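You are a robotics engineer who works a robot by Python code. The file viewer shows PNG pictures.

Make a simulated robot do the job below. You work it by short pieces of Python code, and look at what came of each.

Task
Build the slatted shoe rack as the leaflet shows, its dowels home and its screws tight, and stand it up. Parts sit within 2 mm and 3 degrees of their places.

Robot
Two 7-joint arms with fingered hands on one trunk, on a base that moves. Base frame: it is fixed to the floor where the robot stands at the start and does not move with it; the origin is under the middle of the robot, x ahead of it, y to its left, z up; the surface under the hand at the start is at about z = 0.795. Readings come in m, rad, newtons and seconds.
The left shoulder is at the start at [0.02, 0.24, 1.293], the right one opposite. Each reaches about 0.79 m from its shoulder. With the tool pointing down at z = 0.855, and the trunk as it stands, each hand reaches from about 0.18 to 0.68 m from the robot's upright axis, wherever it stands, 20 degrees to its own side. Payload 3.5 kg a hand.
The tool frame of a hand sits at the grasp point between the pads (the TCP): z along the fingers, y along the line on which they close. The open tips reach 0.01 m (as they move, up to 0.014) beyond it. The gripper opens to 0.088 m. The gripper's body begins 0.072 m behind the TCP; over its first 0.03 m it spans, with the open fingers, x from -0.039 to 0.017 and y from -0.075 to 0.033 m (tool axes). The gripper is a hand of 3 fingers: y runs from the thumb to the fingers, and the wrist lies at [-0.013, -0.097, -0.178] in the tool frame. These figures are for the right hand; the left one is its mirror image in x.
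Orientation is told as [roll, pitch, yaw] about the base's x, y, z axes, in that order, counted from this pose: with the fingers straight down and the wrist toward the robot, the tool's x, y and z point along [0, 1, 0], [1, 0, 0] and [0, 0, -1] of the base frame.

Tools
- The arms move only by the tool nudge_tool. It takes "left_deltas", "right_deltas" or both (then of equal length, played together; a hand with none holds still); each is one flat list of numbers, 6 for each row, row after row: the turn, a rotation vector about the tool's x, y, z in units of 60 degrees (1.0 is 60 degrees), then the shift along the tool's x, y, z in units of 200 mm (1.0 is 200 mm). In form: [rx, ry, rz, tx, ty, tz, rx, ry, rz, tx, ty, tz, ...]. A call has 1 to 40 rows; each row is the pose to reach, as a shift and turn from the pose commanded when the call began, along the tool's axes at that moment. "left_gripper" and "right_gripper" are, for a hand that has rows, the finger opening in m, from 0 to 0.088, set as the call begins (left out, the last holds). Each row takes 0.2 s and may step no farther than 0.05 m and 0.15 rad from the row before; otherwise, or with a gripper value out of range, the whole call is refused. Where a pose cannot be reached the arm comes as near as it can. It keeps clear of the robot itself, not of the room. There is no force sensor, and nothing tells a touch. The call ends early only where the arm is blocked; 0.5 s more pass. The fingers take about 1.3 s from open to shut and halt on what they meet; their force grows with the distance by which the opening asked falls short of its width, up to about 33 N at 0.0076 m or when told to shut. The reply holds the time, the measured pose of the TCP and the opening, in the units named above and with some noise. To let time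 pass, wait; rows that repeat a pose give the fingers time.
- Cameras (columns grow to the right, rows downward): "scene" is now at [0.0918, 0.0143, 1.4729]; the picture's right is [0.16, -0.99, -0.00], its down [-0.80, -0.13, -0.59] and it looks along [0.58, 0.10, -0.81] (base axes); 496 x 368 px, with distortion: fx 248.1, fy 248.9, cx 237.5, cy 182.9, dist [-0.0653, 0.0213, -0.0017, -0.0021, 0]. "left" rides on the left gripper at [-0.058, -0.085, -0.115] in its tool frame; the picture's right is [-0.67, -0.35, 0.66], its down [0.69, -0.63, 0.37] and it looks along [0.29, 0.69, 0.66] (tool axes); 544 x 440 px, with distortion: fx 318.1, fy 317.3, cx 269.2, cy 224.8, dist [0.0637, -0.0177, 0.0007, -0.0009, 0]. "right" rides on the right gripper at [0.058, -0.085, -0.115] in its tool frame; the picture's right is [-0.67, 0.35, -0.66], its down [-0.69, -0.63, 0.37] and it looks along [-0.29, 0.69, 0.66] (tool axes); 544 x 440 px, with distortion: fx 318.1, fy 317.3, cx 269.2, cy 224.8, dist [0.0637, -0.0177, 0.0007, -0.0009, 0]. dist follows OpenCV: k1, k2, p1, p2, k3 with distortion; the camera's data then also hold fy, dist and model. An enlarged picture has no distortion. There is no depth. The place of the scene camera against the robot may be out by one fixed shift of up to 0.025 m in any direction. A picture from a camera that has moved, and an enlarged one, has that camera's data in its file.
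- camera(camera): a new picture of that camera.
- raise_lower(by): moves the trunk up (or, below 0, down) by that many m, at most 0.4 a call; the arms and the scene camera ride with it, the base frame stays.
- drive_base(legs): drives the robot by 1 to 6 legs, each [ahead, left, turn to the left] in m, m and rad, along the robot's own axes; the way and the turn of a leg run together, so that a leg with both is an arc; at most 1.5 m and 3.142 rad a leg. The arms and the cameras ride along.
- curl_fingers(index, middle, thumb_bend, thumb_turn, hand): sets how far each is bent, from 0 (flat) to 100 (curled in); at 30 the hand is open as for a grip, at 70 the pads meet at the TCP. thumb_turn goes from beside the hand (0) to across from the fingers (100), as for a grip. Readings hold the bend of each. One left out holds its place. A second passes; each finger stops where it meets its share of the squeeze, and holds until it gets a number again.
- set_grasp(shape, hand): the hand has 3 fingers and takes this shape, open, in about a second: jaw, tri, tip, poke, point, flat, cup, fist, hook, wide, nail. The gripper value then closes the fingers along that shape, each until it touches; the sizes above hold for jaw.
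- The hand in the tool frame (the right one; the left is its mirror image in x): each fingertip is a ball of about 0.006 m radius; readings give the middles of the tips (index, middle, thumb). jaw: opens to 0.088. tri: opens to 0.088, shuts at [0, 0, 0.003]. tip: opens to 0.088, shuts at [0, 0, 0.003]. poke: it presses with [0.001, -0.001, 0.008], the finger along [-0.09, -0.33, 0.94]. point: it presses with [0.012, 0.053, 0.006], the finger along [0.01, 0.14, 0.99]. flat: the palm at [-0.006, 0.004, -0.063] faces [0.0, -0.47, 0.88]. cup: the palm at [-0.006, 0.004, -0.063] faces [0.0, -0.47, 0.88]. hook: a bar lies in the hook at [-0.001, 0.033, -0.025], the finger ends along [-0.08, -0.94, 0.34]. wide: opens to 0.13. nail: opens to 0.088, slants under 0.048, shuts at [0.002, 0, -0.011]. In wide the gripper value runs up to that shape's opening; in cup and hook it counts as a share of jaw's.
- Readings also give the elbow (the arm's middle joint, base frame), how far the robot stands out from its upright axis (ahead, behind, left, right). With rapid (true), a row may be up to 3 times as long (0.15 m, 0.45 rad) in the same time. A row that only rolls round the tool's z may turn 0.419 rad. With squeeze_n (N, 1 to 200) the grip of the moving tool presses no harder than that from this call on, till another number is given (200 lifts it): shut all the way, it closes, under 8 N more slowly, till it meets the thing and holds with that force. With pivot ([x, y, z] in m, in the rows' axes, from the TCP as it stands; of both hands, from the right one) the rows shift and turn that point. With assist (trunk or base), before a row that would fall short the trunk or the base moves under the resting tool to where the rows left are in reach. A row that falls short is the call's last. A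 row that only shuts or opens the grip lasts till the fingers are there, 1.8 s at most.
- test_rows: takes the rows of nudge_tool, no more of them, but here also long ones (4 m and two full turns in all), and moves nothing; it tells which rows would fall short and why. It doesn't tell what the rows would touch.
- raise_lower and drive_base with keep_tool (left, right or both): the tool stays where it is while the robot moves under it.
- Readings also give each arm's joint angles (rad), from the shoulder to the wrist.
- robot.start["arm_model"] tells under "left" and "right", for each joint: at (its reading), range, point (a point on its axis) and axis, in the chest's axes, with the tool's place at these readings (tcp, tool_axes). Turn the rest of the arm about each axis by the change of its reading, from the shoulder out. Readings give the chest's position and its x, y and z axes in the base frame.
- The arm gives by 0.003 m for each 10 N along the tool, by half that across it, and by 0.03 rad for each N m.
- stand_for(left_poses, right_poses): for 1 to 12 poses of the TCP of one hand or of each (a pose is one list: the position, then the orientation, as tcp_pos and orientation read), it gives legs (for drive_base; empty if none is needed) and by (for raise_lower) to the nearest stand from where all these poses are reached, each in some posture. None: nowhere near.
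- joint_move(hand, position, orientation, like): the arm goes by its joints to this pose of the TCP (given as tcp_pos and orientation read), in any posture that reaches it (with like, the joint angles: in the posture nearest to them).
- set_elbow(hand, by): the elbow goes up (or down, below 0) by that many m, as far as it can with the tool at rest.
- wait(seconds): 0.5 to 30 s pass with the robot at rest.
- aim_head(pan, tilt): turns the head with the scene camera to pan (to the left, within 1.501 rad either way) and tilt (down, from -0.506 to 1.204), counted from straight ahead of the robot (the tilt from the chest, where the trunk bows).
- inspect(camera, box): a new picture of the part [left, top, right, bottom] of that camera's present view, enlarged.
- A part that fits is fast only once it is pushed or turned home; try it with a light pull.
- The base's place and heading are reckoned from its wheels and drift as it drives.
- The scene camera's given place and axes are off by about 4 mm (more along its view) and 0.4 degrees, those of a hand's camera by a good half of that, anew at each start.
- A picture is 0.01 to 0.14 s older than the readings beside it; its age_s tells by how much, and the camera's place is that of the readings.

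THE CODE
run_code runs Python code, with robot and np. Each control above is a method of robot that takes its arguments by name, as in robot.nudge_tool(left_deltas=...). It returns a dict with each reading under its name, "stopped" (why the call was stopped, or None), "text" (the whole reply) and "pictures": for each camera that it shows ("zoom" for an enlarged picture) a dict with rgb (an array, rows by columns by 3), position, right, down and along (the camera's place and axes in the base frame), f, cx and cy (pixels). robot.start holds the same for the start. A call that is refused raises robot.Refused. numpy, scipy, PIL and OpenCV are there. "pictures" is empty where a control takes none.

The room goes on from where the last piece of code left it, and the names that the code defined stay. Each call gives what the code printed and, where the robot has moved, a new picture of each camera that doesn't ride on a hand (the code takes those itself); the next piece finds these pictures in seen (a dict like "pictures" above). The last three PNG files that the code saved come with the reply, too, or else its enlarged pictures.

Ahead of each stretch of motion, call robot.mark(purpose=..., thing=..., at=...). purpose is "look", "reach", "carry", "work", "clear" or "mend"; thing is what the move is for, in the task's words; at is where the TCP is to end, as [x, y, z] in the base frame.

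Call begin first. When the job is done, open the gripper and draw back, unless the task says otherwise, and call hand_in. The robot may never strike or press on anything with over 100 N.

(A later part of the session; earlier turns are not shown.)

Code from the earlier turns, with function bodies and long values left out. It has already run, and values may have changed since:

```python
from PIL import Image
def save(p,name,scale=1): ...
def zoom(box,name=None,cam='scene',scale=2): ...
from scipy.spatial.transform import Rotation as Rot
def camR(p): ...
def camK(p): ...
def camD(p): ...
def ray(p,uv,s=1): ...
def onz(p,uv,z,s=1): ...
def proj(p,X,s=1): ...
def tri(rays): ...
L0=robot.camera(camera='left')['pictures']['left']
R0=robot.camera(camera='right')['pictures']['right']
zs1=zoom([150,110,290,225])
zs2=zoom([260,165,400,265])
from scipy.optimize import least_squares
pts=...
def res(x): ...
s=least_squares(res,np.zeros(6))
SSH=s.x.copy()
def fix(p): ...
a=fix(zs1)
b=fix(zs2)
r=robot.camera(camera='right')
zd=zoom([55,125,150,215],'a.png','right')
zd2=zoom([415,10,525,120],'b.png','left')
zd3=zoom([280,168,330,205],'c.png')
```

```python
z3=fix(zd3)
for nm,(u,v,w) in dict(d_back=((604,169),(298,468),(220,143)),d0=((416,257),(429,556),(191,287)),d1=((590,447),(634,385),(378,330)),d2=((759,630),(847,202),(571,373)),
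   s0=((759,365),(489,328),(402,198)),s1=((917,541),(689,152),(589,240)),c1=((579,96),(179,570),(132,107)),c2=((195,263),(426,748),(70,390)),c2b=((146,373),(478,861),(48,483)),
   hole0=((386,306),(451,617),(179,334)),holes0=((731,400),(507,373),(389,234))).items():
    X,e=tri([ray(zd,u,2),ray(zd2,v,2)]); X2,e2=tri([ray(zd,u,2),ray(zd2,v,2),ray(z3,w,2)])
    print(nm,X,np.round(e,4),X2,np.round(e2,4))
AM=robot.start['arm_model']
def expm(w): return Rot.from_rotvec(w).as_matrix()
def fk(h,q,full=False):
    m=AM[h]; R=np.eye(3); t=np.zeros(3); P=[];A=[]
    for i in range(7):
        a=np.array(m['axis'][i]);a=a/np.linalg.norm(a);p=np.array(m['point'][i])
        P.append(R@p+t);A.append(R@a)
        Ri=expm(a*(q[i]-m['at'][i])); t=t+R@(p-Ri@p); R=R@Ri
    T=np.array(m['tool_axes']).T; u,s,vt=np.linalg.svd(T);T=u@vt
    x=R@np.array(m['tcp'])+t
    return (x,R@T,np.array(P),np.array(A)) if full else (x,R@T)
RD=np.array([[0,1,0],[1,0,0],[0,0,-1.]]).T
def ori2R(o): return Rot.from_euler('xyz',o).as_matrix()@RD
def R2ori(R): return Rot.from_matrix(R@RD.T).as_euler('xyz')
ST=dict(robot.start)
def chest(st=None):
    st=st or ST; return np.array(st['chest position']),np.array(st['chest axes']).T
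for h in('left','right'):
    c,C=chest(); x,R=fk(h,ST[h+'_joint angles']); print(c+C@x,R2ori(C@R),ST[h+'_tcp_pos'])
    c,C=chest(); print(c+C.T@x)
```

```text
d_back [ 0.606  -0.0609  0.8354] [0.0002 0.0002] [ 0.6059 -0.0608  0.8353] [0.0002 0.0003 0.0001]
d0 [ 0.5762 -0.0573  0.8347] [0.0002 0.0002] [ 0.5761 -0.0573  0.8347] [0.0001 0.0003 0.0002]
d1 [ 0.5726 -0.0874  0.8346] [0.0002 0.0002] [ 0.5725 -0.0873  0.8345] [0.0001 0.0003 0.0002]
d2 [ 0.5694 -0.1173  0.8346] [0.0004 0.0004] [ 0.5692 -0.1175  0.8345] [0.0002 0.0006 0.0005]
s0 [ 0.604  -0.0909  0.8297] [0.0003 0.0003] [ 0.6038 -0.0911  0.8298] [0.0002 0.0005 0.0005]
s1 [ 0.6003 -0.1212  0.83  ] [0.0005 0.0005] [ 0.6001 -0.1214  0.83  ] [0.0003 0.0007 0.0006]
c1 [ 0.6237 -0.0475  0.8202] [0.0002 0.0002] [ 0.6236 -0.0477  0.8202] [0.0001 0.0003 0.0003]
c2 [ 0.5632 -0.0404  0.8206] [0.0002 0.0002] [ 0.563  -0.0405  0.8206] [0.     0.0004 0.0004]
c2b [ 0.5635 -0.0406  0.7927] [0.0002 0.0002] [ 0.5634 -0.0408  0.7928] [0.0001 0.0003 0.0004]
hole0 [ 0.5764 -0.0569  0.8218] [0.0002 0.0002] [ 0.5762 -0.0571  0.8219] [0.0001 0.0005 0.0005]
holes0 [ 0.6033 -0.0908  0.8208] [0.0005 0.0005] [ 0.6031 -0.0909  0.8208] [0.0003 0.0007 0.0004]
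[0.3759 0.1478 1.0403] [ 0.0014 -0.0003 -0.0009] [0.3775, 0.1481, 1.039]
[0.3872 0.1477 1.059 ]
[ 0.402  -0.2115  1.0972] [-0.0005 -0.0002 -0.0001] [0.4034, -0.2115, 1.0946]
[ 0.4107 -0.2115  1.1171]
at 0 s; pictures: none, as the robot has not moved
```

```python
from scipy.spatial.transform import Slerp
def Rz(a): return Rot.from_euler('z',a,degrees=True).as_matrix()
def Rx(a): return Rot.from_euler('x',a,degrees=True).as_matrix()
def Ry(a): return Rot.from_euler('y',a,degrees=True).as_matrix()
def down(yaw=0): return Rz(yaw)@RD
def frame(z,y):
    z=np.array(z,float);z/=np.linalg.norm(z);y=np.array(y,float);y-=z*(y@z);y/=np.linalg.norm(y);return np.array([np.cross(y,z),y,z]).T
def meas(h,st=None):
    st=st or ST; return np.array(st[h+'_tcp_pos']),ori2R(st[h+'_orientation'])
CMD={h:meas(h) for h in('left','right')}
def rel(h,poses,base=None):
    p0,R0_=base or CMD[h]; out=[]
    for p,R in poses:
        out+=list(Rot.from_matrix(R0_.T@R).as_rotvec()/(np.pi/3))+list(R0_.T@(np.array(p)-p0)/0.2)
    return [float(v) for v in out]
def ang(Ra,Rb): return np.linalg.norm(Rot.from_matrix(Ra.T@Rb).as_rotvec())
def test(h,poses):
    r=robot.test_rows(**{h+'_deltas':rel(h,poses)}); return r['text']
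def ik(h,p,R,q0,st=None,w=0.0):
    c,C=chest(st); pt=C.T@(np.array(p)-c); Rt=C.T@R; rg=np.array(AM[h]['range']); q=np.array(q0,float)
    for it in range(80):
        x,Rc,P,A=fk(h,q,True); e=np.r_[pt-x,0.3*Rot.from_matrix(Rt@Rc.T).as_rotvec()]
        if np.linalg.norm(e)<1e-4: break
        J=np.vstack([np.cross(A,x-P).T,0.3*A.T]); dq=J.T@np.linalg.solve(J@J.T+1e-4*np.eye(6),e)
        q=np.clip(q+dq*min(1,0.3/np.abs(dq).max()),rg[:,0],rg[:,1])
    return q,np.linalg.norm(e)
pick=(np.array([0.452,-0.165,0.82]),down(-6))
up=(np.array([0.44,-0.13,1.0]),down(-6))
for nm,R in (('hand',Rz(-6)@frame([1,0,0],[0,-1,0])),('pron',Rz(-6)@frame([1,0,0],[0,1,0]))):
    for y in (0.162,0.07):
        print(nm,y,test('right',[pick,up,(np.array([0.515,y,1.0]),R),(np.array([0.515,y,0.95]),R)]))
print(test('right',[(np.array([0.576,-0.057,0.83]),down(20)),(np.array([0.521,0.178,0.83]),down(20)),(np.array([0.521,0.178,1.15]),down(20))]))
```

```text
hand 0.162 right hand would fall short: row 3, 4 (row 3: the arm would meet the robot's body; short by 0.108 m and 0.75 rad; no clear posture reaches the last pose from here; it does with the base 0.0 m ahead and 0.2 to the left and the trunk moved by -0.3; with assist the robot looks for a place from which the rows are in reach)
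right fingertips at the last pose, as now bent (base frame): [[0.511, 0.113, 0.956], [0.512, 0.112, 0.942], [0.52, 0.212, 0.951]]
hand 0.07 right hand would fall short: row 3, 4 (row 3: the arm would meet the robot's body; short by 0.064 m and 0.628 rad; no clear posture reaches the last pose from here; it does with the base 0.0 m ahead and 0.2 to the left; with assist the robot looks for a place from which the rows are in reach)
right fingertips at the last pose, as now bent (base frame): [[0.511, 0.021, 0.956], [0.512, 0.02, 0.942], [0.52, 0.12, 0.951]]
pron 0.162 every row is in reach
right fingertips at the last pose, as now bent (base frame): [[0.521, 0.211, 0.946], [0.522, 0.212, 0.96], [0.51, 0.112, 0.951]]
pron 0.07 every row is in reach
right fingertips at the last pose, as now bent (base frame): [[0.521, 0.119, 0.946], [0.522, 0.12, 0.96], [0.51, 0.02, 0.951]]
right hand would fall short: row 2, 3 (row 2: the arm would meet the robot's body; short by 0.079 m and 0.0 rad; another posture of the arm reaches the last pose; with assist the robot looks for a place from which the rows are in reach)
right fingertips at the last pose, as now bent (base frame): [[0.564, 0.2, 1.149], [0.57, 0.187, 1.148], [0.473, 0.161, 1.15]]
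at 0 s; pictures: scene
```

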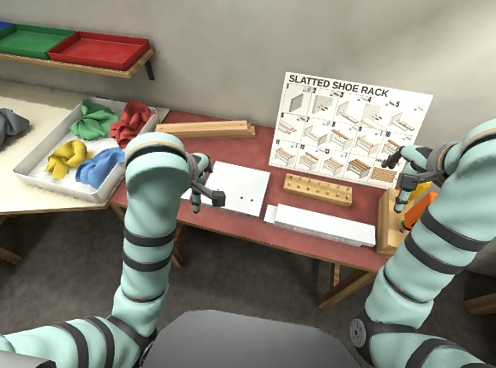

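```python
def tst(h,poses,off=(0,0,0)):
    t=test(h,[(np.array(p)-np.array(off),R) for p,R in poses]); return t.split('\n')[0]
for off in ((0,0.18,0),(0.0,0.18,-0.1),(0.05,0.18,0)):
    print('OFF',off)
    for nm,R in (('hand',Rz(-6)@frame([1,0,0],[0,-1,0])),('pron',Rz(-6)@frame([1,0,0],[0,1,0]))):
        for y in (0.162,0.07):
            print(nm,y,tst('right',[pick,up,([0.515,y,1.0],R),([0.515,y,0.95],R)],off))
    for yaw in (0,25):
        print('dowel',yaw,tst('right',[([0.576,-0.057,0.83],down(yaw)),([0.521,0.178,0.83],down(yaw)),([0.555,-0.237,0.83],down(yaw)),([0.521,0.178,1.15],down(yaw)),([0.508,0.054,1.15],down(yaw))],off))
    Ra=frame([1,0,0],[0,0,-1])
    for sg in (1,-1):
        print('panelB',sg,tst('left',[([0.40,0.33,0.95],down(0)),([0.32,0.33,0.801],Ra),([0.40,0.33,0.801],Ra),([0.40,0.33,1.0],Ra),([0.42,0.33,1.1],Rx(90*sg)@Ra),([0.45,0.25,1.15],Rx(179*sg)@Ra),([0.51,0.115,1.12],Rx(179*sg)@Ra)],off))
```

```text
OFF (0, 0.18, 0)
hand 0.162 right hand would fall short: row 3, 4 (row 3: the arm would meet the robot's body; short by 0.061 m and 0.436 rad; the last pose is in reach with the trunk moved by -0.05 m; with assist the robot looks for a place from which the rows are in reach)
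hand 0.07 right hand would fall short: row 3, 4 (row 3: the arm would meet the robot's body; short by 0.034 m and 0.332 rad; another posture of the arm reaches the last pose; with assist the robot looks for a place from which the rows are in reach)
pron 0.162 every row is in reach
pron 0.07 every row is in reach
dowel 0 every row is in reach
dowel 25 every row is in reach
panelB 1 left hand would fall short: row 2, 3, 4, 5, 6, 7 (row 2: the arm would meet the robot's body; short by 0.02 m and 0.367 rad; another posture of the arm reaches the last pose; with assist the robot looks for a place from which the rows are in reach)
panelB -1 left hand would fall short: row 2, 3, 4, 5 (row 2: the arm would meet the robot's body; short by 0.02 m and 0.367 rad; another posture of the arm reaches the last pose; with assist the robot looks for a place from which the rows are in reach)
OFF (0.0, 0.18, -0.1)
hand 0.162 right hand would fall short: row 3, 4 (row 3: the arm would meet the robot's body; short by 0.044 m and 0.314 rad; another posture of the arm reaches the last pose; with assist the robot looks for a place from which the rows are in reach)
hand 0.07 right hand would fall short: row 3, 4 (row 3: the arm would meet the robot's body; short by 0.017 m and 0.175 rad; another posture of the arm reaches the last pose; with assist the robot looks for a place from which the rows are in reach)
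pron 0.162 every row is in reach
pron 0.07 every row is in reach
dowel 0 every row is in reach
dowel 25 every row is in reach
panelB 1 left hand would fall short: row 2, 3, 4, 5, 6, 7 (row 2: the arm would meet the robot's body; short by 0.023 m and 0.419 rad; another posture of the arm reaches the last pose; with assist the robot looks for a place from which the rows are in reach)
panelB -1 left hand would fall short: row 2, 3, 4, 5, 6 (row 2: the arm would meet the robot's body; short by 0.023 m and 0.419 rad; another posture of the arm reaches the last pose; with assist the robot looks for a place from which the rows are in reach)
OFF (0.05, 0.18, 0)
hand 0.162 right hand would fall short: row 3, 4 (row 3: the arm would meet the robot's body; short by 0.059 m and 0.401 rad; another posture of the arm reaches the last pose; with assist the robot looks for a place from which the rows are in reach)
hand 0.07 right hand would fall short: row 3, 4 (row 3: the arm would meet the robot's body; short by 0.034 m and 0.332 rad; another posture of the arm reaches the last pose; with assist the robot looks for a place from which the rows are in reach)
pron 0.162 every row is in reach
pron 0.07 every row is in reach
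dowel 0 every row is in reach
dowel 25 every row is in reach
panelB 1 left hand would fall short: row 2, 3, 4, 5, 6, 7 (row 2: the arm would meet the robot's body; short by 0.025 m and 0.471 rad; another posture of the arm reaches the last pose; with assist the robot looks for a place from which the rows are in reach)
panelB -1 left hand would fall short: row 2, 3, 4, 5 (row 2: the arm would meet the robot's body; short by 0.025 m and 0.471 rad; another posture of the arm reaches the last pose; with assist the robot looks for a place from which the rows are in reach)
at 0 s; pictures: scene
```

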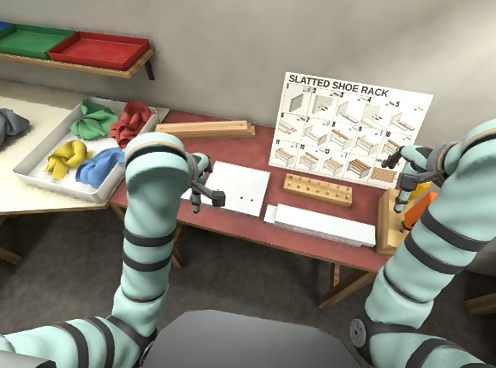

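```python
LOG=[]
def upd(r):
    global ST
    if 'right_tcp_pos' in r or 'left_tcp_pos' in r: ST={**ST,**r}
    if r.get('stopped'): print('STOPPED:',r['stopped'])
    return r
def sync(*hs):
    for h in hs or ('left','right'): CMD[h]=meas(h)
def slerp(Ra,Rb,t): return Ra@expm(Rot.from_matrix(Ra.T@Rb).as_rotvec()*t)
def lerp(a,b,t): return (a[0]+(b[0]-a[0])*t,slerp(a[1],b[1],t))
def dense(wps,blend=0.35):
    wps=[(np.array(p,float),np.array(R)) for p,R in wps]; out=[wps[0]]; cur=wps[0]
    for i in range(1,len(wps)):
        if i<len(wps)-1 and blend>0:
            la=max(np.linalg.norm(wps[i][0]-wps[i-1][0]),0.2*ang(wps[i][1],wps[i-1][1]),1e-6); lb=max(np.linalg.norm(wps[i][0]-wps[i+1][0]),0.2*ang(wps[i][1],wps[i+1][1]),1e-6)
            rr=blend*min(la,lb)
            a=lerp(wps[i],wps[i-1],rr/la); b=lerp(wps[i],wps[i+1],rr/lb)
            out+=[lerp(cur,a,t) for t in np.linspace(0,1,21)[1:]]
            out+=[lerp(lerp(a,wps[i],t),lerp(wps[i],b,t),t) for t in np.linspace(0,1,13)[1:]]; cur=b
        else:
            out+=[lerp(cur,wps[i],t) for t in np.linspace(0,1,21)[1:]]; cur=wps[i]
    return out
def arclen(D,v,w): return np.r_[0,np.cumsum([max(np.linalg.norm(a[0]-b[0])/v,ang(a[1],b[1])/w)+1e-9 for a,b in zip(D[:-1],D[1:])])]
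def sample(D,S,N):
    if N<=2: u=np.arange(1,N+1)/N
    else:
        k=np.arange(N)+0.5; vv=np.minimum(1,np.minimum(k+0.5,N-k+0.3)/3.0); u=np.cumsum(vv)/vv.sum()
    out=[]
    for s in u*S[-1]:
        i=min(np.searchsorted(S,s-1e-12),len(S)-1); i=max(i,1); out.append(lerp(D[i-1],D[i],min(1,(s-S[i-1])/(S[i]-S[i-1]))))
    return out
def plan(paths,v=0.04,w=0.125,blend=0.35,n=None):
    DD={h:dense([CMD[h]]+list(p),blend) for h,p in paths.items()}; SS={h:arclen(D,v,w) for h,D in DD.items()}
    L=max(S[-1] for S in SS.values()); N=n or (int(np.ceil(L+1.8)) if L>1.0 else (2 if L>0.3 else 1))
    return {h:sample(DD[h],SS[h],N) for h in paths}
def play(rows,grip={},**kw):
    N=len(next(iter(rows.values()))); r=None
    for i in range(0,N,40):
        a={h+'_deltas':rel(h,rows[h][i:i+40]) for h in rows}
        if i==0: a.update({h+'_gripper':float(g) for h,g in grip.items()})
        r=upd(robot.nudge_tool(**a,**kw))
        for h in rows: CMD[h]=rows[h][i:i+40][-1]
        if r.get('stopped') or 'short' in r['text']:
            print(r['text']); sync(*rows); break
    return r
def show(*hs):
    for h in hs:
        p,R=meas(h); print(h,'pos',p,'err mm',np.round((p-CMD[h][0])*1000,1),'rot err deg',np.round(np.degrees(Rot.from_matrix(R@CMD[h][1].T).as_rotvec()),2),'w',ST[h+'_grip_width'],'t',ST['clock'])
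def go(left=None,right=None,lg=None,rg=None,v=0.04,w=0.125,blend=0.35,n=None,check=True,quiet=False,**kw):
    paths={h:p for h,p in(('left',left),('right',right)) if p is not None}
    rows=plan(paths,v,w,blend,n)
    if check and len(next(iter(rows.values())))>2:
        N=len(next(iter(rows.values()))); idx=np.unique(np.linspace(0,N-1,min(N,40)).round().astype(int))
        t=robot.test_rows(**{h+'_deltas':rel(h,[rows[h][i] for i in idx]) for h in rows})['text']
        if 'fall short' in t: print(t); raise RuntimeError('not in reach')
    r=play(rows,{h:g for h,g in(('left',lg),('right',rg)) if g is not None},**kw)
    if not quiet: show(*paths)
    return r
def mark(purpose,thing,at): robot.mark(purpose=purpose,thing=thing,at=[float(x) for x in at])
mark('reach','dowel',[0.403,-0.042,1.095])
r=upd(robot.drive_base(legs=[[0,0.17,0]])); print(r['text']); sync()
L1=robot.camera(camera='left')['pictures']['left']; R1=robot.camera(camera='right')['pictures']['right']
save(L1,'a.png',2); save(R1,'b.png',2)
```

```text
clock: 2.0
left_tcp_pos: [0.3765, 0.3167, 1.0377]
left_orientation: [-0.001, 0.002, 0.002]
left_grip_width: 0.0878
left_shape: jaw
left_bend: [30.0, 30.0, 30.0, 97.0]
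left_fingertips: [[-0.0046, 0.0487, 0.0027], [0.0094, 0.0499, 0.0034], [0.0005, -0.0495, 0.0007]]
left_joint angles: [0.192, -0.084, -0.22, 2.347, 0.705, -2.416, 1.059]
left_elbow: [0.0931, 0.3729, 1.003]
right_tcp_pos: [0.4047, -0.0433, 1.0934]
right_orientation: [-0.002, 0.003, 0.002]
right_grip_width: 0.0876
right_shape: jaw
right_bend: [30.0, 30.0, 30.0, 97.0]
right_fingertips: [[0.0053, 0.0498, 0.0016], [-0.0093, 0.0504, 0.0024], [0.0002, -0.0493, 0.0014]]
right_joint angles: [0.436, -0.154, 0.15, 2.346, 1.105, -2.859, 1.134]
right_elbow: [0.1616, -0.0187, 1.031]
trunk travel left (down, up): [-0.367, 0.088]
robot x, y, heading: [0.0003, 0.1666, 0.005]
stands out: [0.467, 0.23, 0.302, 0.306]
chest position: [-0.0217, 0.167, 1.2915]
chest axes: [[0.9997, 0.0031, -0.0232], [-0.0031, 1.0, -0.0011], [0.0232, 0.0011, 0.9997]]
head pan, tilt: [0.161, 0.918]
at 2 s; pictures: scene, a.png, b.png
```

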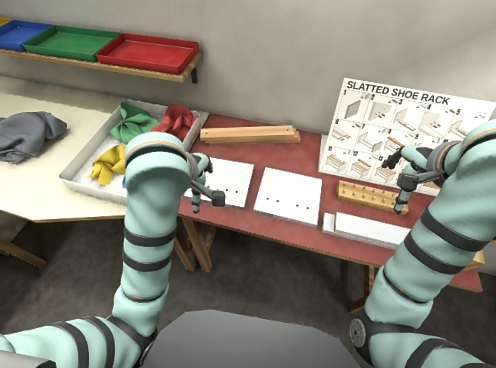

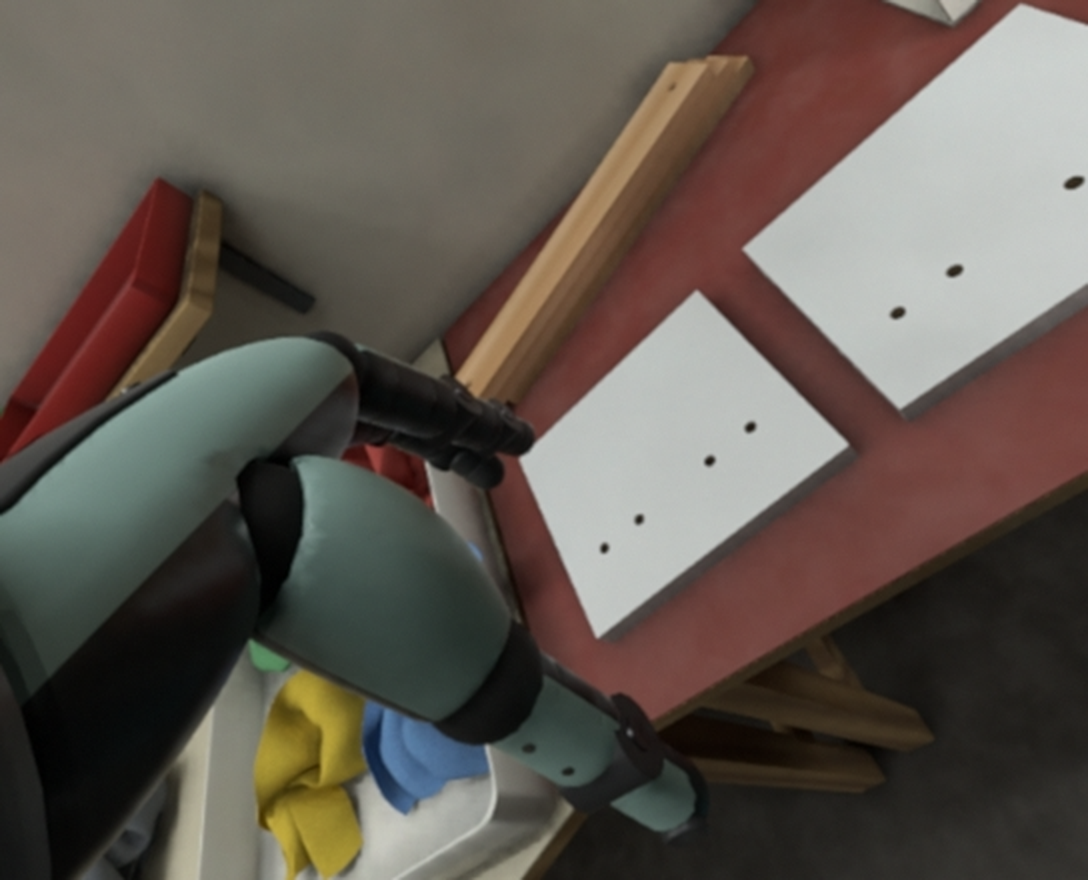

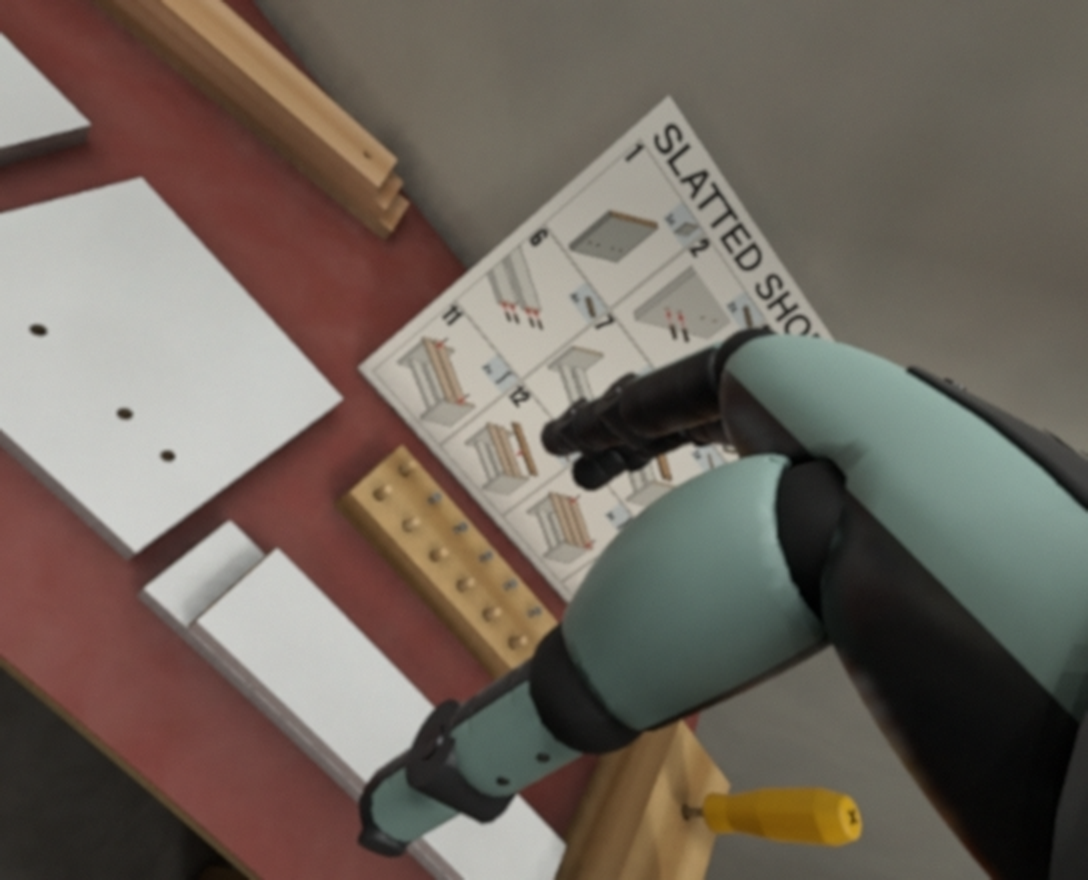

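```python
from scipy.ndimage import map_coordinates, gaussian_filter
from PIL import ImageDraw
def pic(cam):
    p=robot.camera(camera=cam)['pictures'][cam]; p['cam']=cam
    return fix(p) if cam=='scene' else p
def zoomat(cam,X,half,name=None,full=None,scale=2):
    """enlarged picture around 3D point X; half = half width in m"""
    f=full or pic(cam); uv=proj(f,X)[0]; d=(np.array(X)-f['position'])@f['along']; H,W=f['rgb'].shape[:2]
    hw=max(half*f['f']/d,W/12); hh=hw*H/W
    u=np.clip(uv[0],hw,W-hw); v=np.clip(uv[1],hh,H-hh)
    p=robot.inspect(camera=cam,box=[int(round(u-hw)),int(round(v-hh)),int(round(u+hw)),int(round(v+hh))])['pictures']['zoom']; p['cam']=cam
    if cam=='scene': p=fix(p)
    if name: save(p,name,scale)
    return p
def blob(p,X,rad=0.004):
    uv=proj(p,X)[0]; d=(np.array(X)-p['position'])@p['along']; r=rad*p['f']/d
    g=p['rgb'].astype(float).mean(2)
    for it in range(3):
        R=int(r*(2.6 if it==0 else 1.8))+3; x0,y0=max(int(uv[0])-R,0),max(int(uv[1])-R,0); sub=g[y0:y0+2*R+1,x0:x0+2*R+1]
        hi=np.percentile(sub,70); lo=np.percentile(sub,3); w=np.clip(((hi+lo)/2-sub)/((hi-lo)*0.4)+0.5,0,1)
        yy,xx=np.mgrid[:sub.shape[0],:sub.shape[1]]; uv=np.array([(w*xx).sum()/w.sum()+x0,(w*yy).sum()/w.sum()+y0])
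    return uv
def draw(p,name,segs=(),pts=(),scale=2,circ=()):
    im=Image.fromarray(p['rgb']).resize((int(p['rgb'].shape[1]*scale),int(p['rgb'].shape[0]*scale)),Image.LANCZOS); d=ImageDraw.Draw(im)
    for a,b in segs:
        P=np.linspace(a,b,8)
        if ((P-p['position'])@p['along']).min()<0.01: continue
        d.line([tuple(u) for u in proj(p,P,scale)],fill=(0,255,0),width=1)
    for X in pts:
        u,v=proj(p,X,scale)[0]; d.line([(u-7,v),(u+7,v)],fill=(255,0,255)); d.line([(u,v-7),(u,v+7)],fill=(255,0,255))
    for c,n,r in circ:
        n=np.array(n,float);e1=np.cross(n,[1,0.1,0.05]);e1/=np.linalg.norm(e1);e2=np.cross(n,e1);t=np.linspace(0,2*np.pi,40)[:,None]
        d.line([tuple(u) for u in proj(p,np.array(c)+r*(np.cos(t)*e1+np.sin(t)*e2),scale)],fill=(0,255,255),width=1)
    if name: im.save(name)
    return im
def edgepts(p,a,b,search,K=24,t0=0.06,t1=0.94,minG=4):
    img=p.setdefault('_g',gaussian_filter(p['rgb'].astype(float),(0.8,0.8,0))); H,W=img.shape[:2]
    T=np.linspace(t0,t1,K); P=a+(b-a)*T[:,None]
    if ((P-p['position'])@p['along']).min()<0.01: return []
    U=proj(p,P); U2=proj(p,P+(b-a)*1e-3); out=[]; s=np.arange(-search,search+0.01,0.25)
    for t,u,u2 in zip(T,U,U2):
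        tg=(u2-u)/np.linalg.norm(u2-u); n=np.array([-tg[1],tg[0]])
        if not(search+2<u[0]<W-search-3 and search+2<u[1]<H-search-3): continue
        Q=u+s[:,None,None]*n+np.array([-2,-1,0,1,2.])[None,:,None]*tg
        pr=np.stack([map_coordinates(img[...,c],[Q[...,1],Q[...,0]],order=1).mean(1) for c in range(3)],1)
        G=np.linalg.norm(np.gradient(gaussian_filter(pr,(2,0)),0.25,axis=0),axis=1); i=np.argmax(G*(1-0.3*(s/search)**2))
        if G[i]<minG or i<2 or i>len(s)-3: continue
        out.append((t,u+s[i]*n,n))
    return out
def edgefit(pics,model,x0,prior,searches=(8,4,2.5),verbose=True,minG=4):
    """model(x,k)-> list of segments seen in picture k; prior = sigma of each parameter"""
    x=np.array(x0,float); x0=x.copy(); prior=np.array(prior,float)
    for se in searches:
        obs=[(k,j,edgepts(p,a,b,se,minG=minG)) for k,p in enumerate(pics) for j,(a,b) in enumerate(model(x,k))]
        obs=[(k,j,np.array([e[0] for e in E]),np.array([e[1] for e in E]),np.array([e[2] for e in E])) for k,j,E in obs if len(E)>2]
        def f(x):
            M=[model(x,k) for k in range(len(pics))]; out=[]
            for k,j,T,U,Nn in obs:
                a,b=M[k][j]; out.append(((proj(pics[k],a+(b-a)*T[:,None])-U)*Nn).sum(1))
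            return np.r_[np.concatenate(out),(x-x0)/prior*0.5]
        s=least_squares(f,x,loss='cauchy',f_scale=max(0.5,se/6),x_scale=prior); x=s.x
    if verbose:
        r=f(x);i=0;o=[]
        for k,j,T,U,Nn in obs: o.append(f'{k}/{j}:n{len(T)} {np.median(r[i:i+len(T)]):+.1f}');i+=len(T)
        print(' '.join(o))
    return x
def boxsegs(c,R,dim,cam=None,which=None):
    h=np.array(dim)/2; segs=[]
    for ax in range(3):
        o=[i for i in range(3) if i!=ax]
        for s0 in(-1,1):
            for s1 in(-1,1):
                m=np.zeros(3);m[o[0]]=s0*h[o[0]];m[o[1]]=s1*h[o[1]];e=np.zeros(3);e[ax]=h[ax]
                if cam is not None:
                    v=R.T@(cam-c)
                    if not(s0*v[o[0]]>h[o[0]] or s1*v[o[1]]>h[o[1]]): continue
                if which is not None and not which(ax,m): continue
                segs.append((c+R@(m-e),c+R@(m+e)))
    return segs
HA0=[np.array(x) for x in[(0.5209,0.1779,0.809),(0.5178,0.1459,0.809),(0.511,0.086,0.809),(0.5078,0.0537,0.809)]]
pa=[zoomat(c,[0.55,0.11,0.809],0.15) for c in('scene','left','right')]
pb=[zoomat(c,[0.565,0.335,0.809],0.15) for c in('scene','left')]
for X in HA0:
    rs=[]
    for p in pa:
        uv=proj(p,X)[0]
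        if 10<uv[0]<p['rgb'].shape[1]-10 and 10<uv[1]<p['rgb'].shape[0]-10: rs.append(ray(p,blob(p,X)))
    print(tri(rs),[o+d*(0.809-o[2])/d[2] for o,d in rs])
def topm(x,k): return boxsegs(np.r_[x[0],x[1],x[2]-0.008],Rz(x[3]),[x[4],x[5],0.016],which=lambda ax,m:m[2]>0)
for p in pa:
    print(edgefit([p],topm,[0.55,0.111,0.809,-6.5,0.172,0.191],[.01,.01,1e-5,2,.01,.01],searches=(14,5,2.5)))
xA=edgefit(pa,topm,[0.55,0.111,0.809,-6.5,0.172,0.191],[.01,.01,.01,2,.01,.01],searches=(14,5,2.5)); print(xA)
for p,n in zip(pa,'abc'): draw(p,n+'.png',topm(xA,0))
```

```text
(array([0.5223, 0.1743, 0.809 ]), [0.0004008736504803809, 0.00040087365048032027]) [array([0.5218, 0.1742, 0.809 ]), array([0.5228, 0.1742, 0.809 ])]
(array([0.5165, 0.1425, 0.8115]), [0.0003927507618980484, 0.0009446709190750715, 0.0007404573089662143]) [array([0.518, 0.142, 0.809]), array([0.5192, 0.142 , 0.809 ]), array([0.5169, 0.1432, 0.809 ])]
(array([0.5098, 0.0825, 0.8114]), [0.0005987350657431916, 0.001098818466130256, 0.0008045643733010012]) [array([0.5111, 0.0815, 0.809 ]), array([0.5125, 0.0815, 0.809 ]), array([0.5101, 0.0829, 0.809 ])]
(array([0.5042, 0.0504, 0.8141]), [0.0001139199037390059, 0.00011391990373893528]) [array([0.5075, 0.0493, 0.809 ]), array([0.5064, 0.0508, 0.809 ])]
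0/0:n24 -0.0 0/1:n24 +0.0 0/2:n24 +0.0 0/3:n24 -0.0
[ 0.5511  0.1076  0.809  -6.484   0.1729  0.1929]
0/0:n6 -0.0 0/1:n24 +0.0 0/2:n11 -0.0 0/3:n24 -0.0
[ 0.5522  0.1077  0.809  -6.3157  0.1726  0.1931]
0/0:n23 -0.0 0/1:n13 +0.0 0/2:n10 +0.0 0/3:n24 -0.0
[ 0.5499  0.1089  0.809  -6.4972  0.1724  0.1929]
0/0:n24 -0.4 0/1:n24 -0.0 0/2:n24 +0.0 0/3:n24 +0.0 1/0:n6 +2.2 1/1:n24 +1.2 1/2:n11 -1.8 1/3:n24 -0.4 2/0:n23 +0.2 2/1:n13 -0.3 2/2:n10 +0.6 2/3:n24 +1.2
[ 0.5489  0.1082  0.812  -6.5619  0.1721  0.1919]
at 2 s; pictures: a.png, b.png, c.png
```

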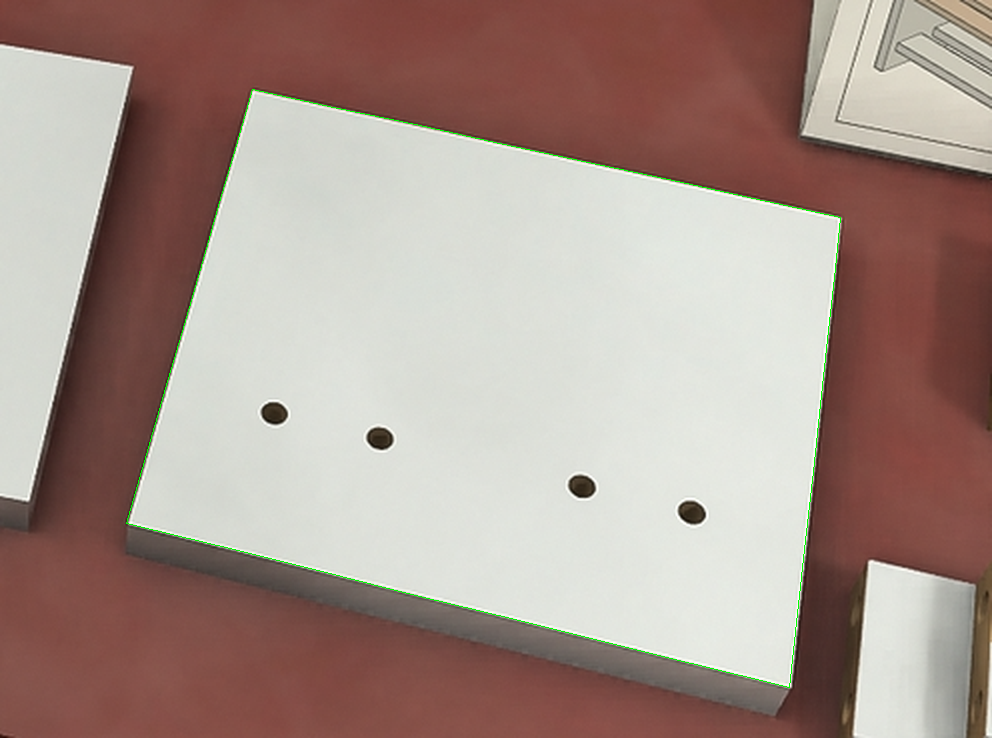

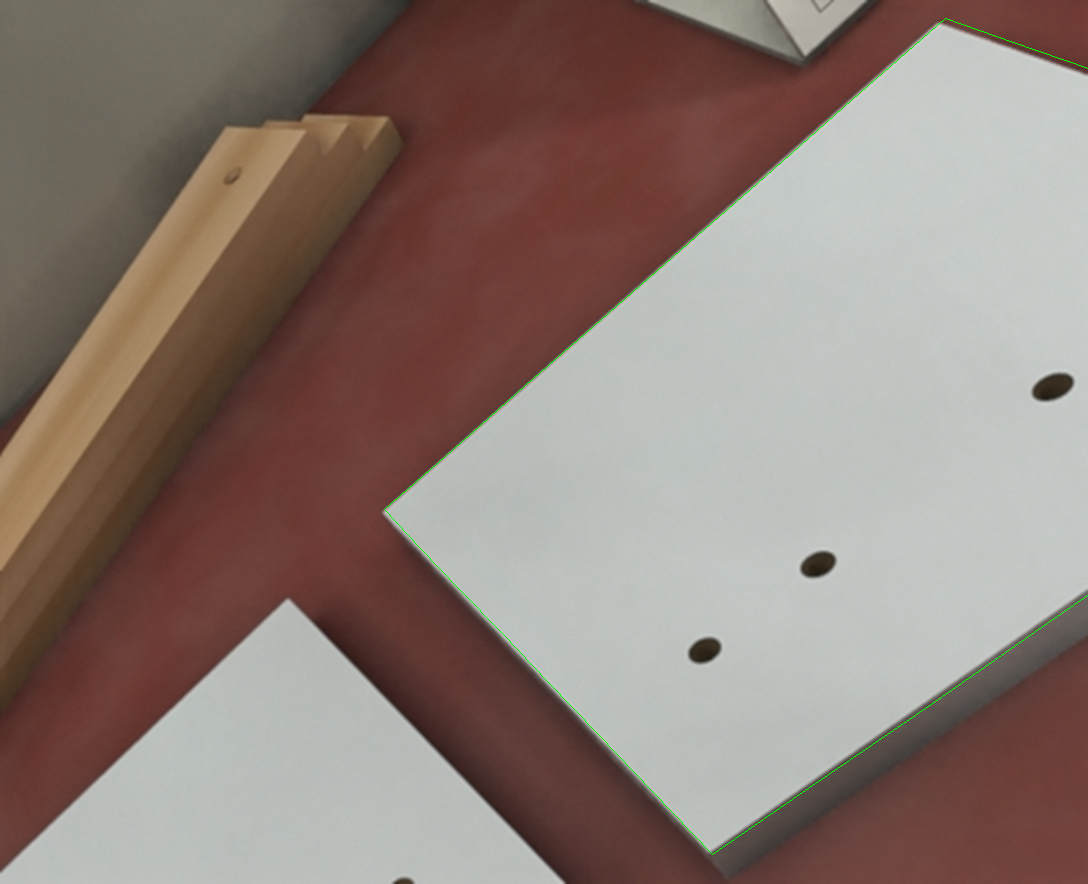

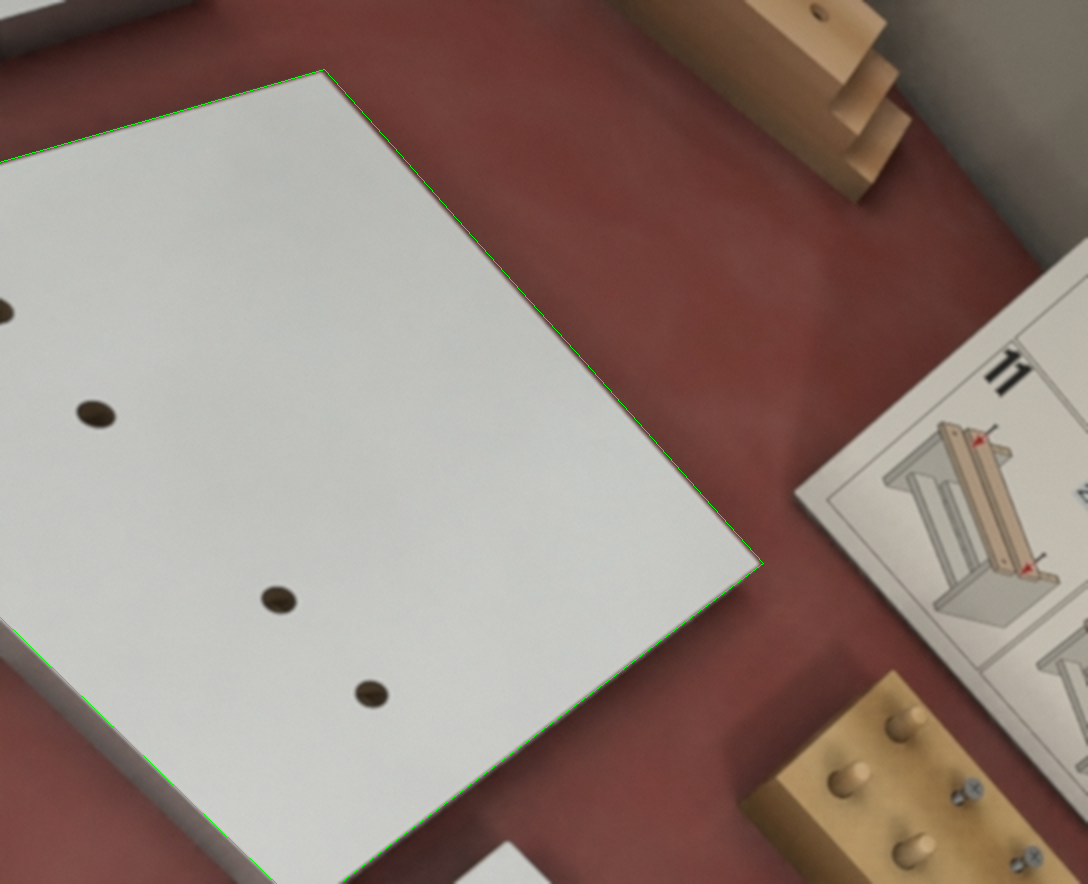

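```python
CAMT={'left':np.array([-0.058,-0.085,-0.115]),'right':np.array([0.058,-0.085,-0.115])}
def look_pose(h,cam,target,dt):
    """tool x stays level; dt = wanted direction to the target in tool axes"""
    d=np.array(target)-cam; d=d/np.linalg.norm(d); dt=np.array(dt,float);dt/=np.linalg.norm(dt)
    f=lambda x:Rz(x[0])@Ry(x[1])@RD@dt-d
    x=least_squares(f,[np.degrees(np.arctan2(d[1],d[0])),0]).x; R=Rz(x[0])@Ry(x[1])@RD
    print('yaw,pitch',x); return np.array(cam)-R@CAMT[h],R
LP=look_pose('left',np.array([0.49,0.46,0.98]),[0.515,0.13,0.82],[-0.40,0.68,0.62]); print(LP[0])
d0=np.array([0.5755,-0.0605,0.836])
print(tst('left',[LP]))
mark('reach','dowel',d0+[0,0,0.03])
r=go(right=[(d0+[-0.03,0,0.09],down(28)),(d0+[0,0,0.03],down(30))],rg=0.02,left=[LP])
print(r['text'])
zr=zoomat('right',d0+[0,0,0.015],0.035,'a.png'); L2=pic('left'); save(L2,'b.png',2)
```

```text
yaw,pitch [-59.3855 -14.0237]
[0.5961 0.3946 0.889 ]
every row is in reach
left pos [0.5942 0.3939 0.8903] err mm [-1.9 -0.7  1.3] rot err deg [0.18 0.23 0.11] w 0.0878 t 5.3
right pos [ 0.5736 -0.0616  0.8682] err mm [-1.9 -1.1  2.2] rot err deg [-0.15 -0.09  0.14] w 0.019 t 5.3
clock: 5.3
left_tcp_pos: [0.5942, 0.3939, 0.8903]
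left_orientation: [-0.002, -0.24, -1.034]
left_grip_width: 0.0878
left_shape: jaw
left_bend: [30.0, 30.0, 30.0, 97.0]
left_fingertips: [[-0.0046, 0.0487, 0.0027], [0.0094, 0.0499, 0.0034], [0.0005, -0.0495, 0.0007]]
left_joint angles: [0.777, 0.394, -0.099, 0.646, 1.691, -1.299, -1.031]
left_elbow: [0.255, 0.4877, 1.1166]
right_tcp_pos: [0.5736, -0.0616, 0.8682]
right_orientation: [-0.003, 0.0, 0.526]
right_grip_width: 0.019
right_shape: jaw
right_bend: [61.0, 61.0, 62.0, 100.0]
right_fingertips: [[0.0055, 0.0172, 0.0023], [-0.0089, 0.0163, 0.0035], [-0.0003, -0.017, 0.0033]]
right_joint angles: [0.559, 0.321, -0.119, 1.117, 0.983, -1.201, -0.143]
right_elbow: [0.2059, -0.1443, 1.0627]
left joints allow a turn about the tool's z of: [0.0, -2.793]
right joints allow a turn about the tool's z of: [1.92, -0.698]
trunk travel left (down, up): [-0.367, 0.088]
robot x, y, heading: [0.0003, 0.1664, 0.005]
stands out: [0.64, 0.23, 0.401, 0.376]
chest position: [-0.0189, 0.1659, 1.2928]
chest axes: [[0.9997, 0.003, -0.0246], [-0.003, 1.0, -0.0002], [0.0246, 0.0003, 0.9997]]
head pan, tilt: [0.161, 0.918]
at 5 s; pictures: scene, a.png, b.png
```

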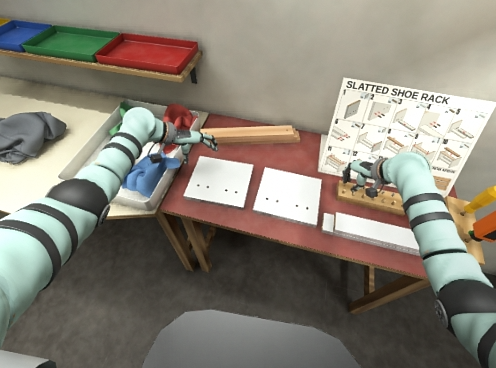

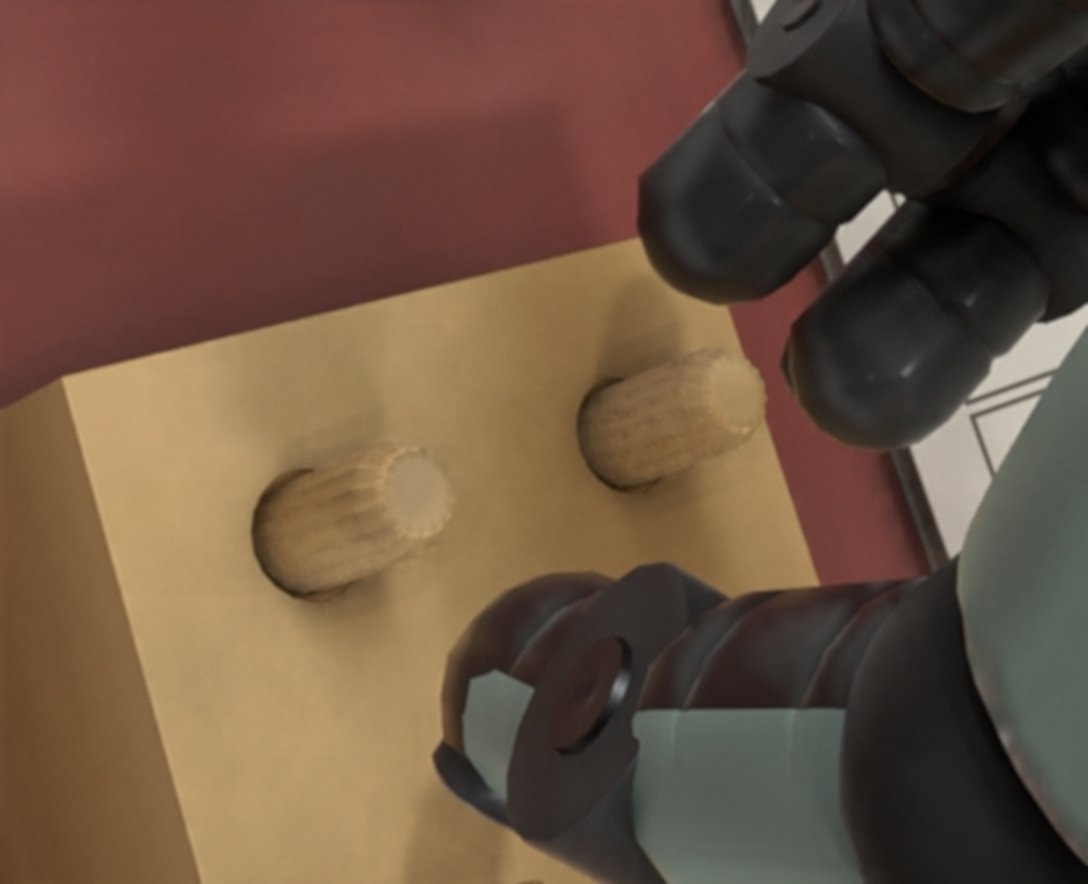

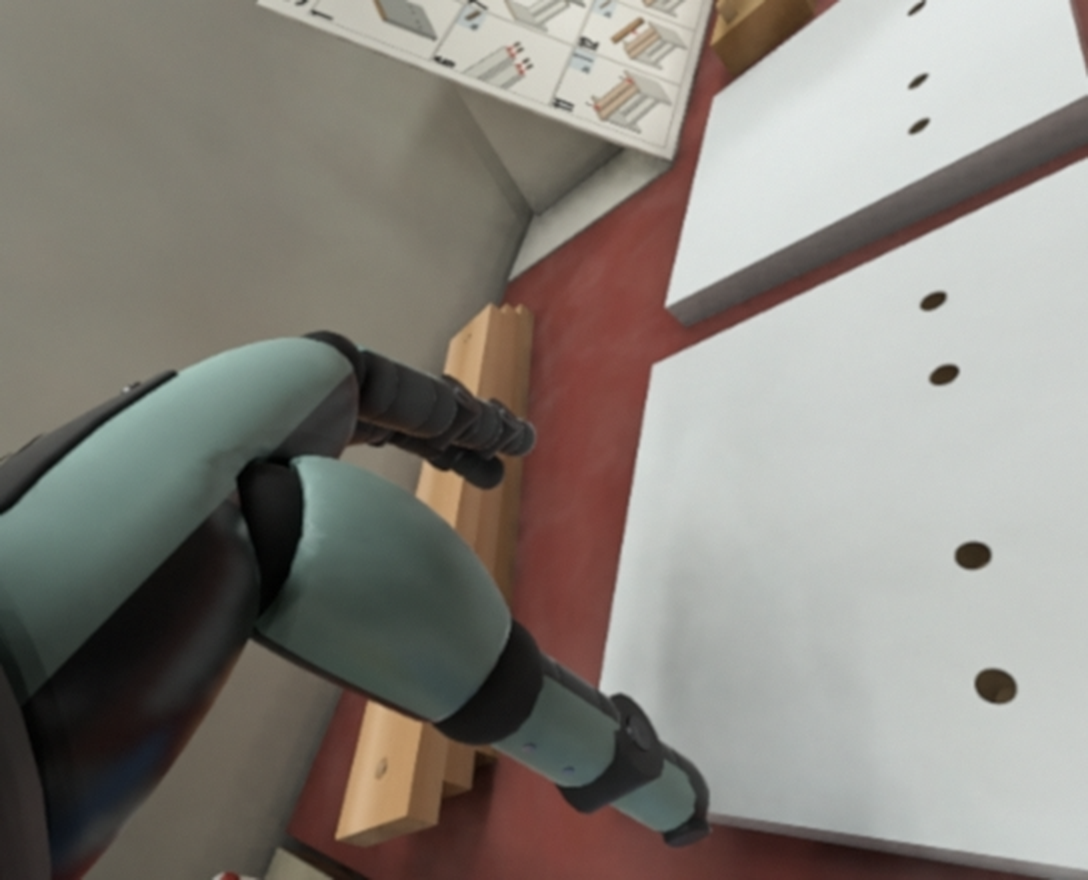

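```python
def tips(h):
    p,R=meas(h); return [p+R@np.array(t) for t in ST[h+'_fingertips']]
def ball(p,X,r=0.006):
    d=np.array(X)-p['position']; return (X,d/np.linalg.norm(d),r)
p,R=meas('right')
print('cam in tool',R.T@(zr['position']-p), R.T@zr['right'],R.T@zr['along'])
draw(zr,'a.png',circ=[ball(zr,t) for t in tips('right')],pts=tips('right'))
print('top',[onz(zr,(417,493),z,2) for z in(0.835,0.8365)],[onz(zr,(733,392),z,2) for z in(0.835,0.8365)])
print('corner',onz(zr,(62,376),0.822,2))
zs=zoomat('scene',d0,0.06,'b.png')
zt=zoomat('scene',[0.45,-0.37,0.93],0.16,'c.png')
```

```text
cam in tool [ 0.0571 -0.0836 -0.114 ] [-0.6694  0.3488 -0.6558] [-0.286   0.6937  0.6611]
top [array([ 0.5762, -0.0605,  0.835 ]), array([ 0.5752, -0.0604,  0.8365])] [array([ 0.6066, -0.0641,  0.835 ]), array([ 0.6052, -0.064 ,  0.8365])]
corner [ 0.5623 -0.0435  0.822 ]
at 5 s; pictures: a.png, b.png, c.png
```

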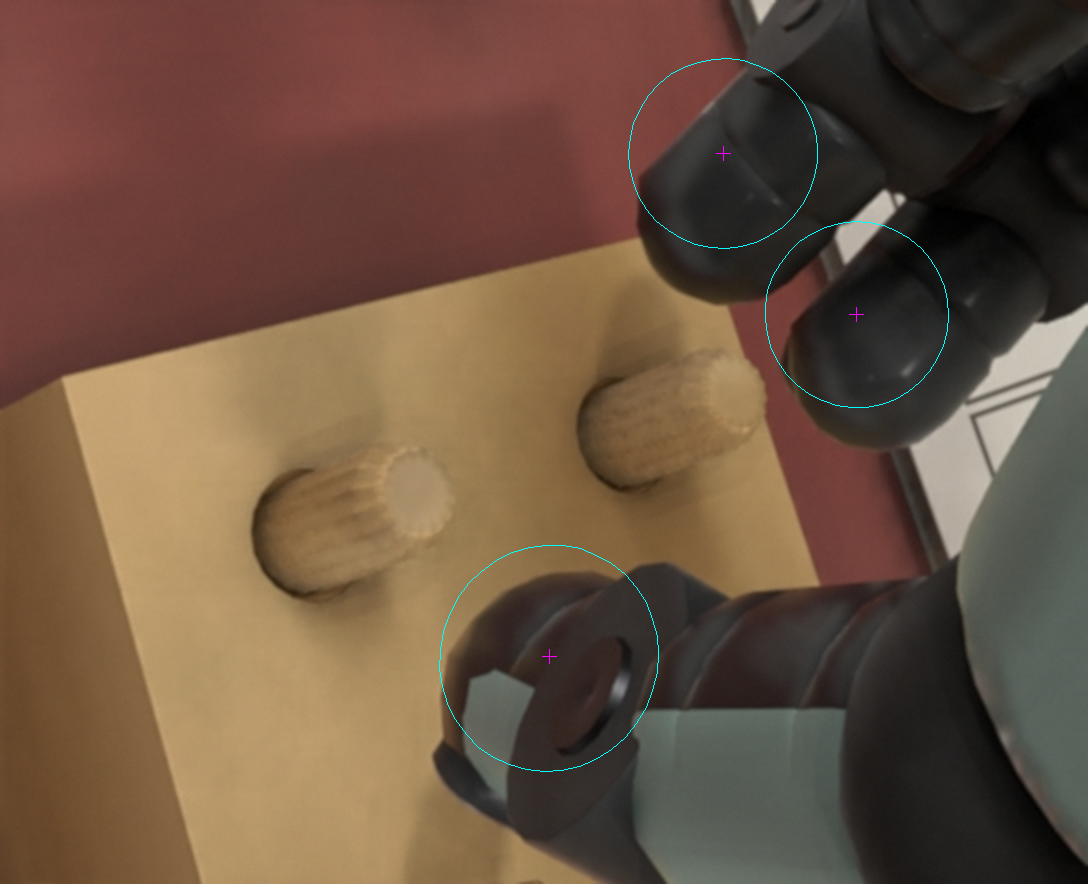

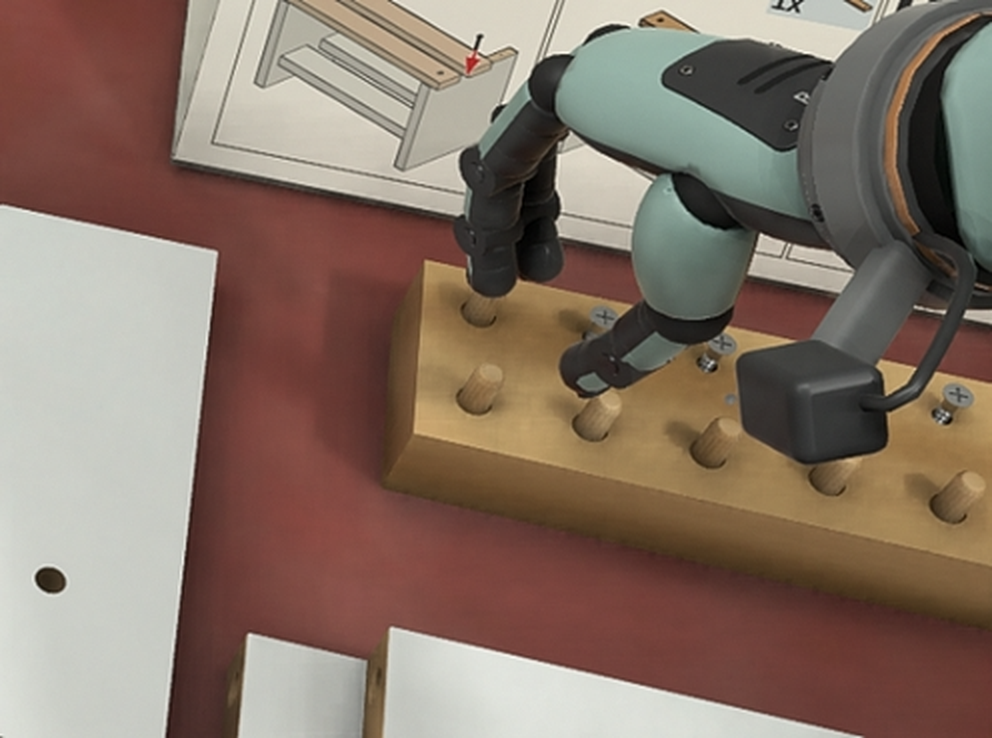

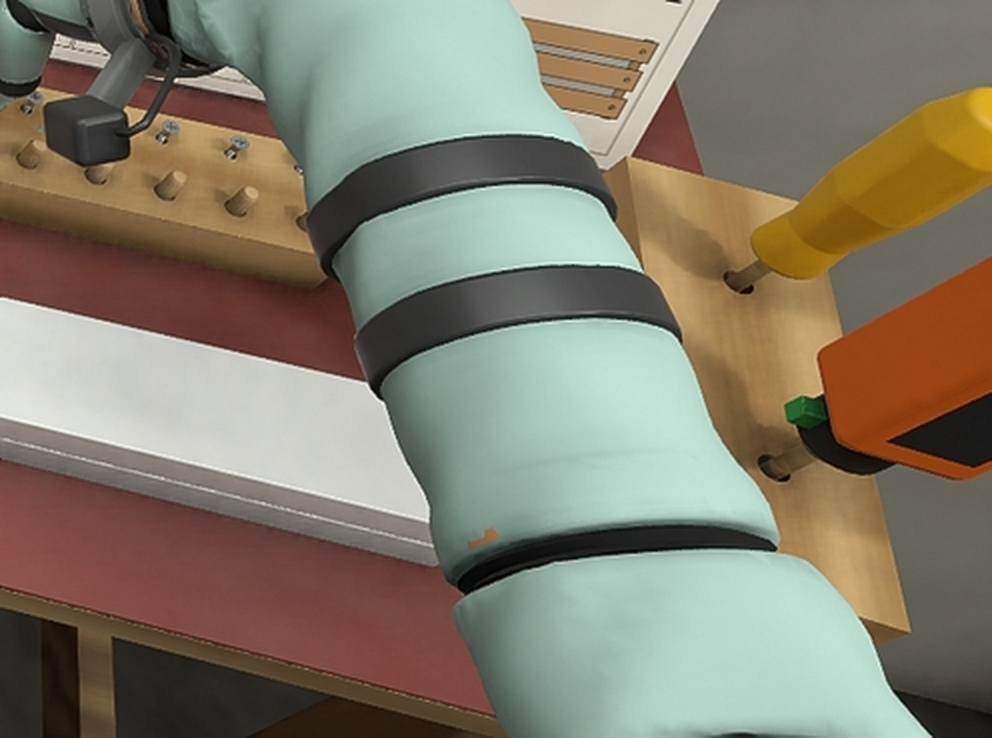

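```python
zs=zoomat('scene',d0+[0,0,0.015],0.03)
draw(zs,'a.png',circ=[ball(zs,t) for t in tips('right')]+[(np.array([0.5758,-0.0605,0.8355]),[0,0,1],0.003)],pts=tips('right'))
f=pic('right'); zf=zoomat('right',meas('right')[0]+[0,0,0.01],0.03)
im=(np.clip(zf['rgb']/255.*2.5,0,1)**0.7*255).astype(np.uint8); q=dict(zf); q['rgb']=im
draw(q,'b.png',circ=[ball(zf,t) for t in tips('right')],pts=tips('right'))
zl=zoomat('left',meas('left')[0]+meas('left')[1]@np.array([0,0.0,0.0]),0.06)
draw(zl,'c.png',circ=[ball(zl,t) for t in tips('left')],pts=tips('left'))
```

```text
at 5 s; pictures: a.png, b.png, c.png
```

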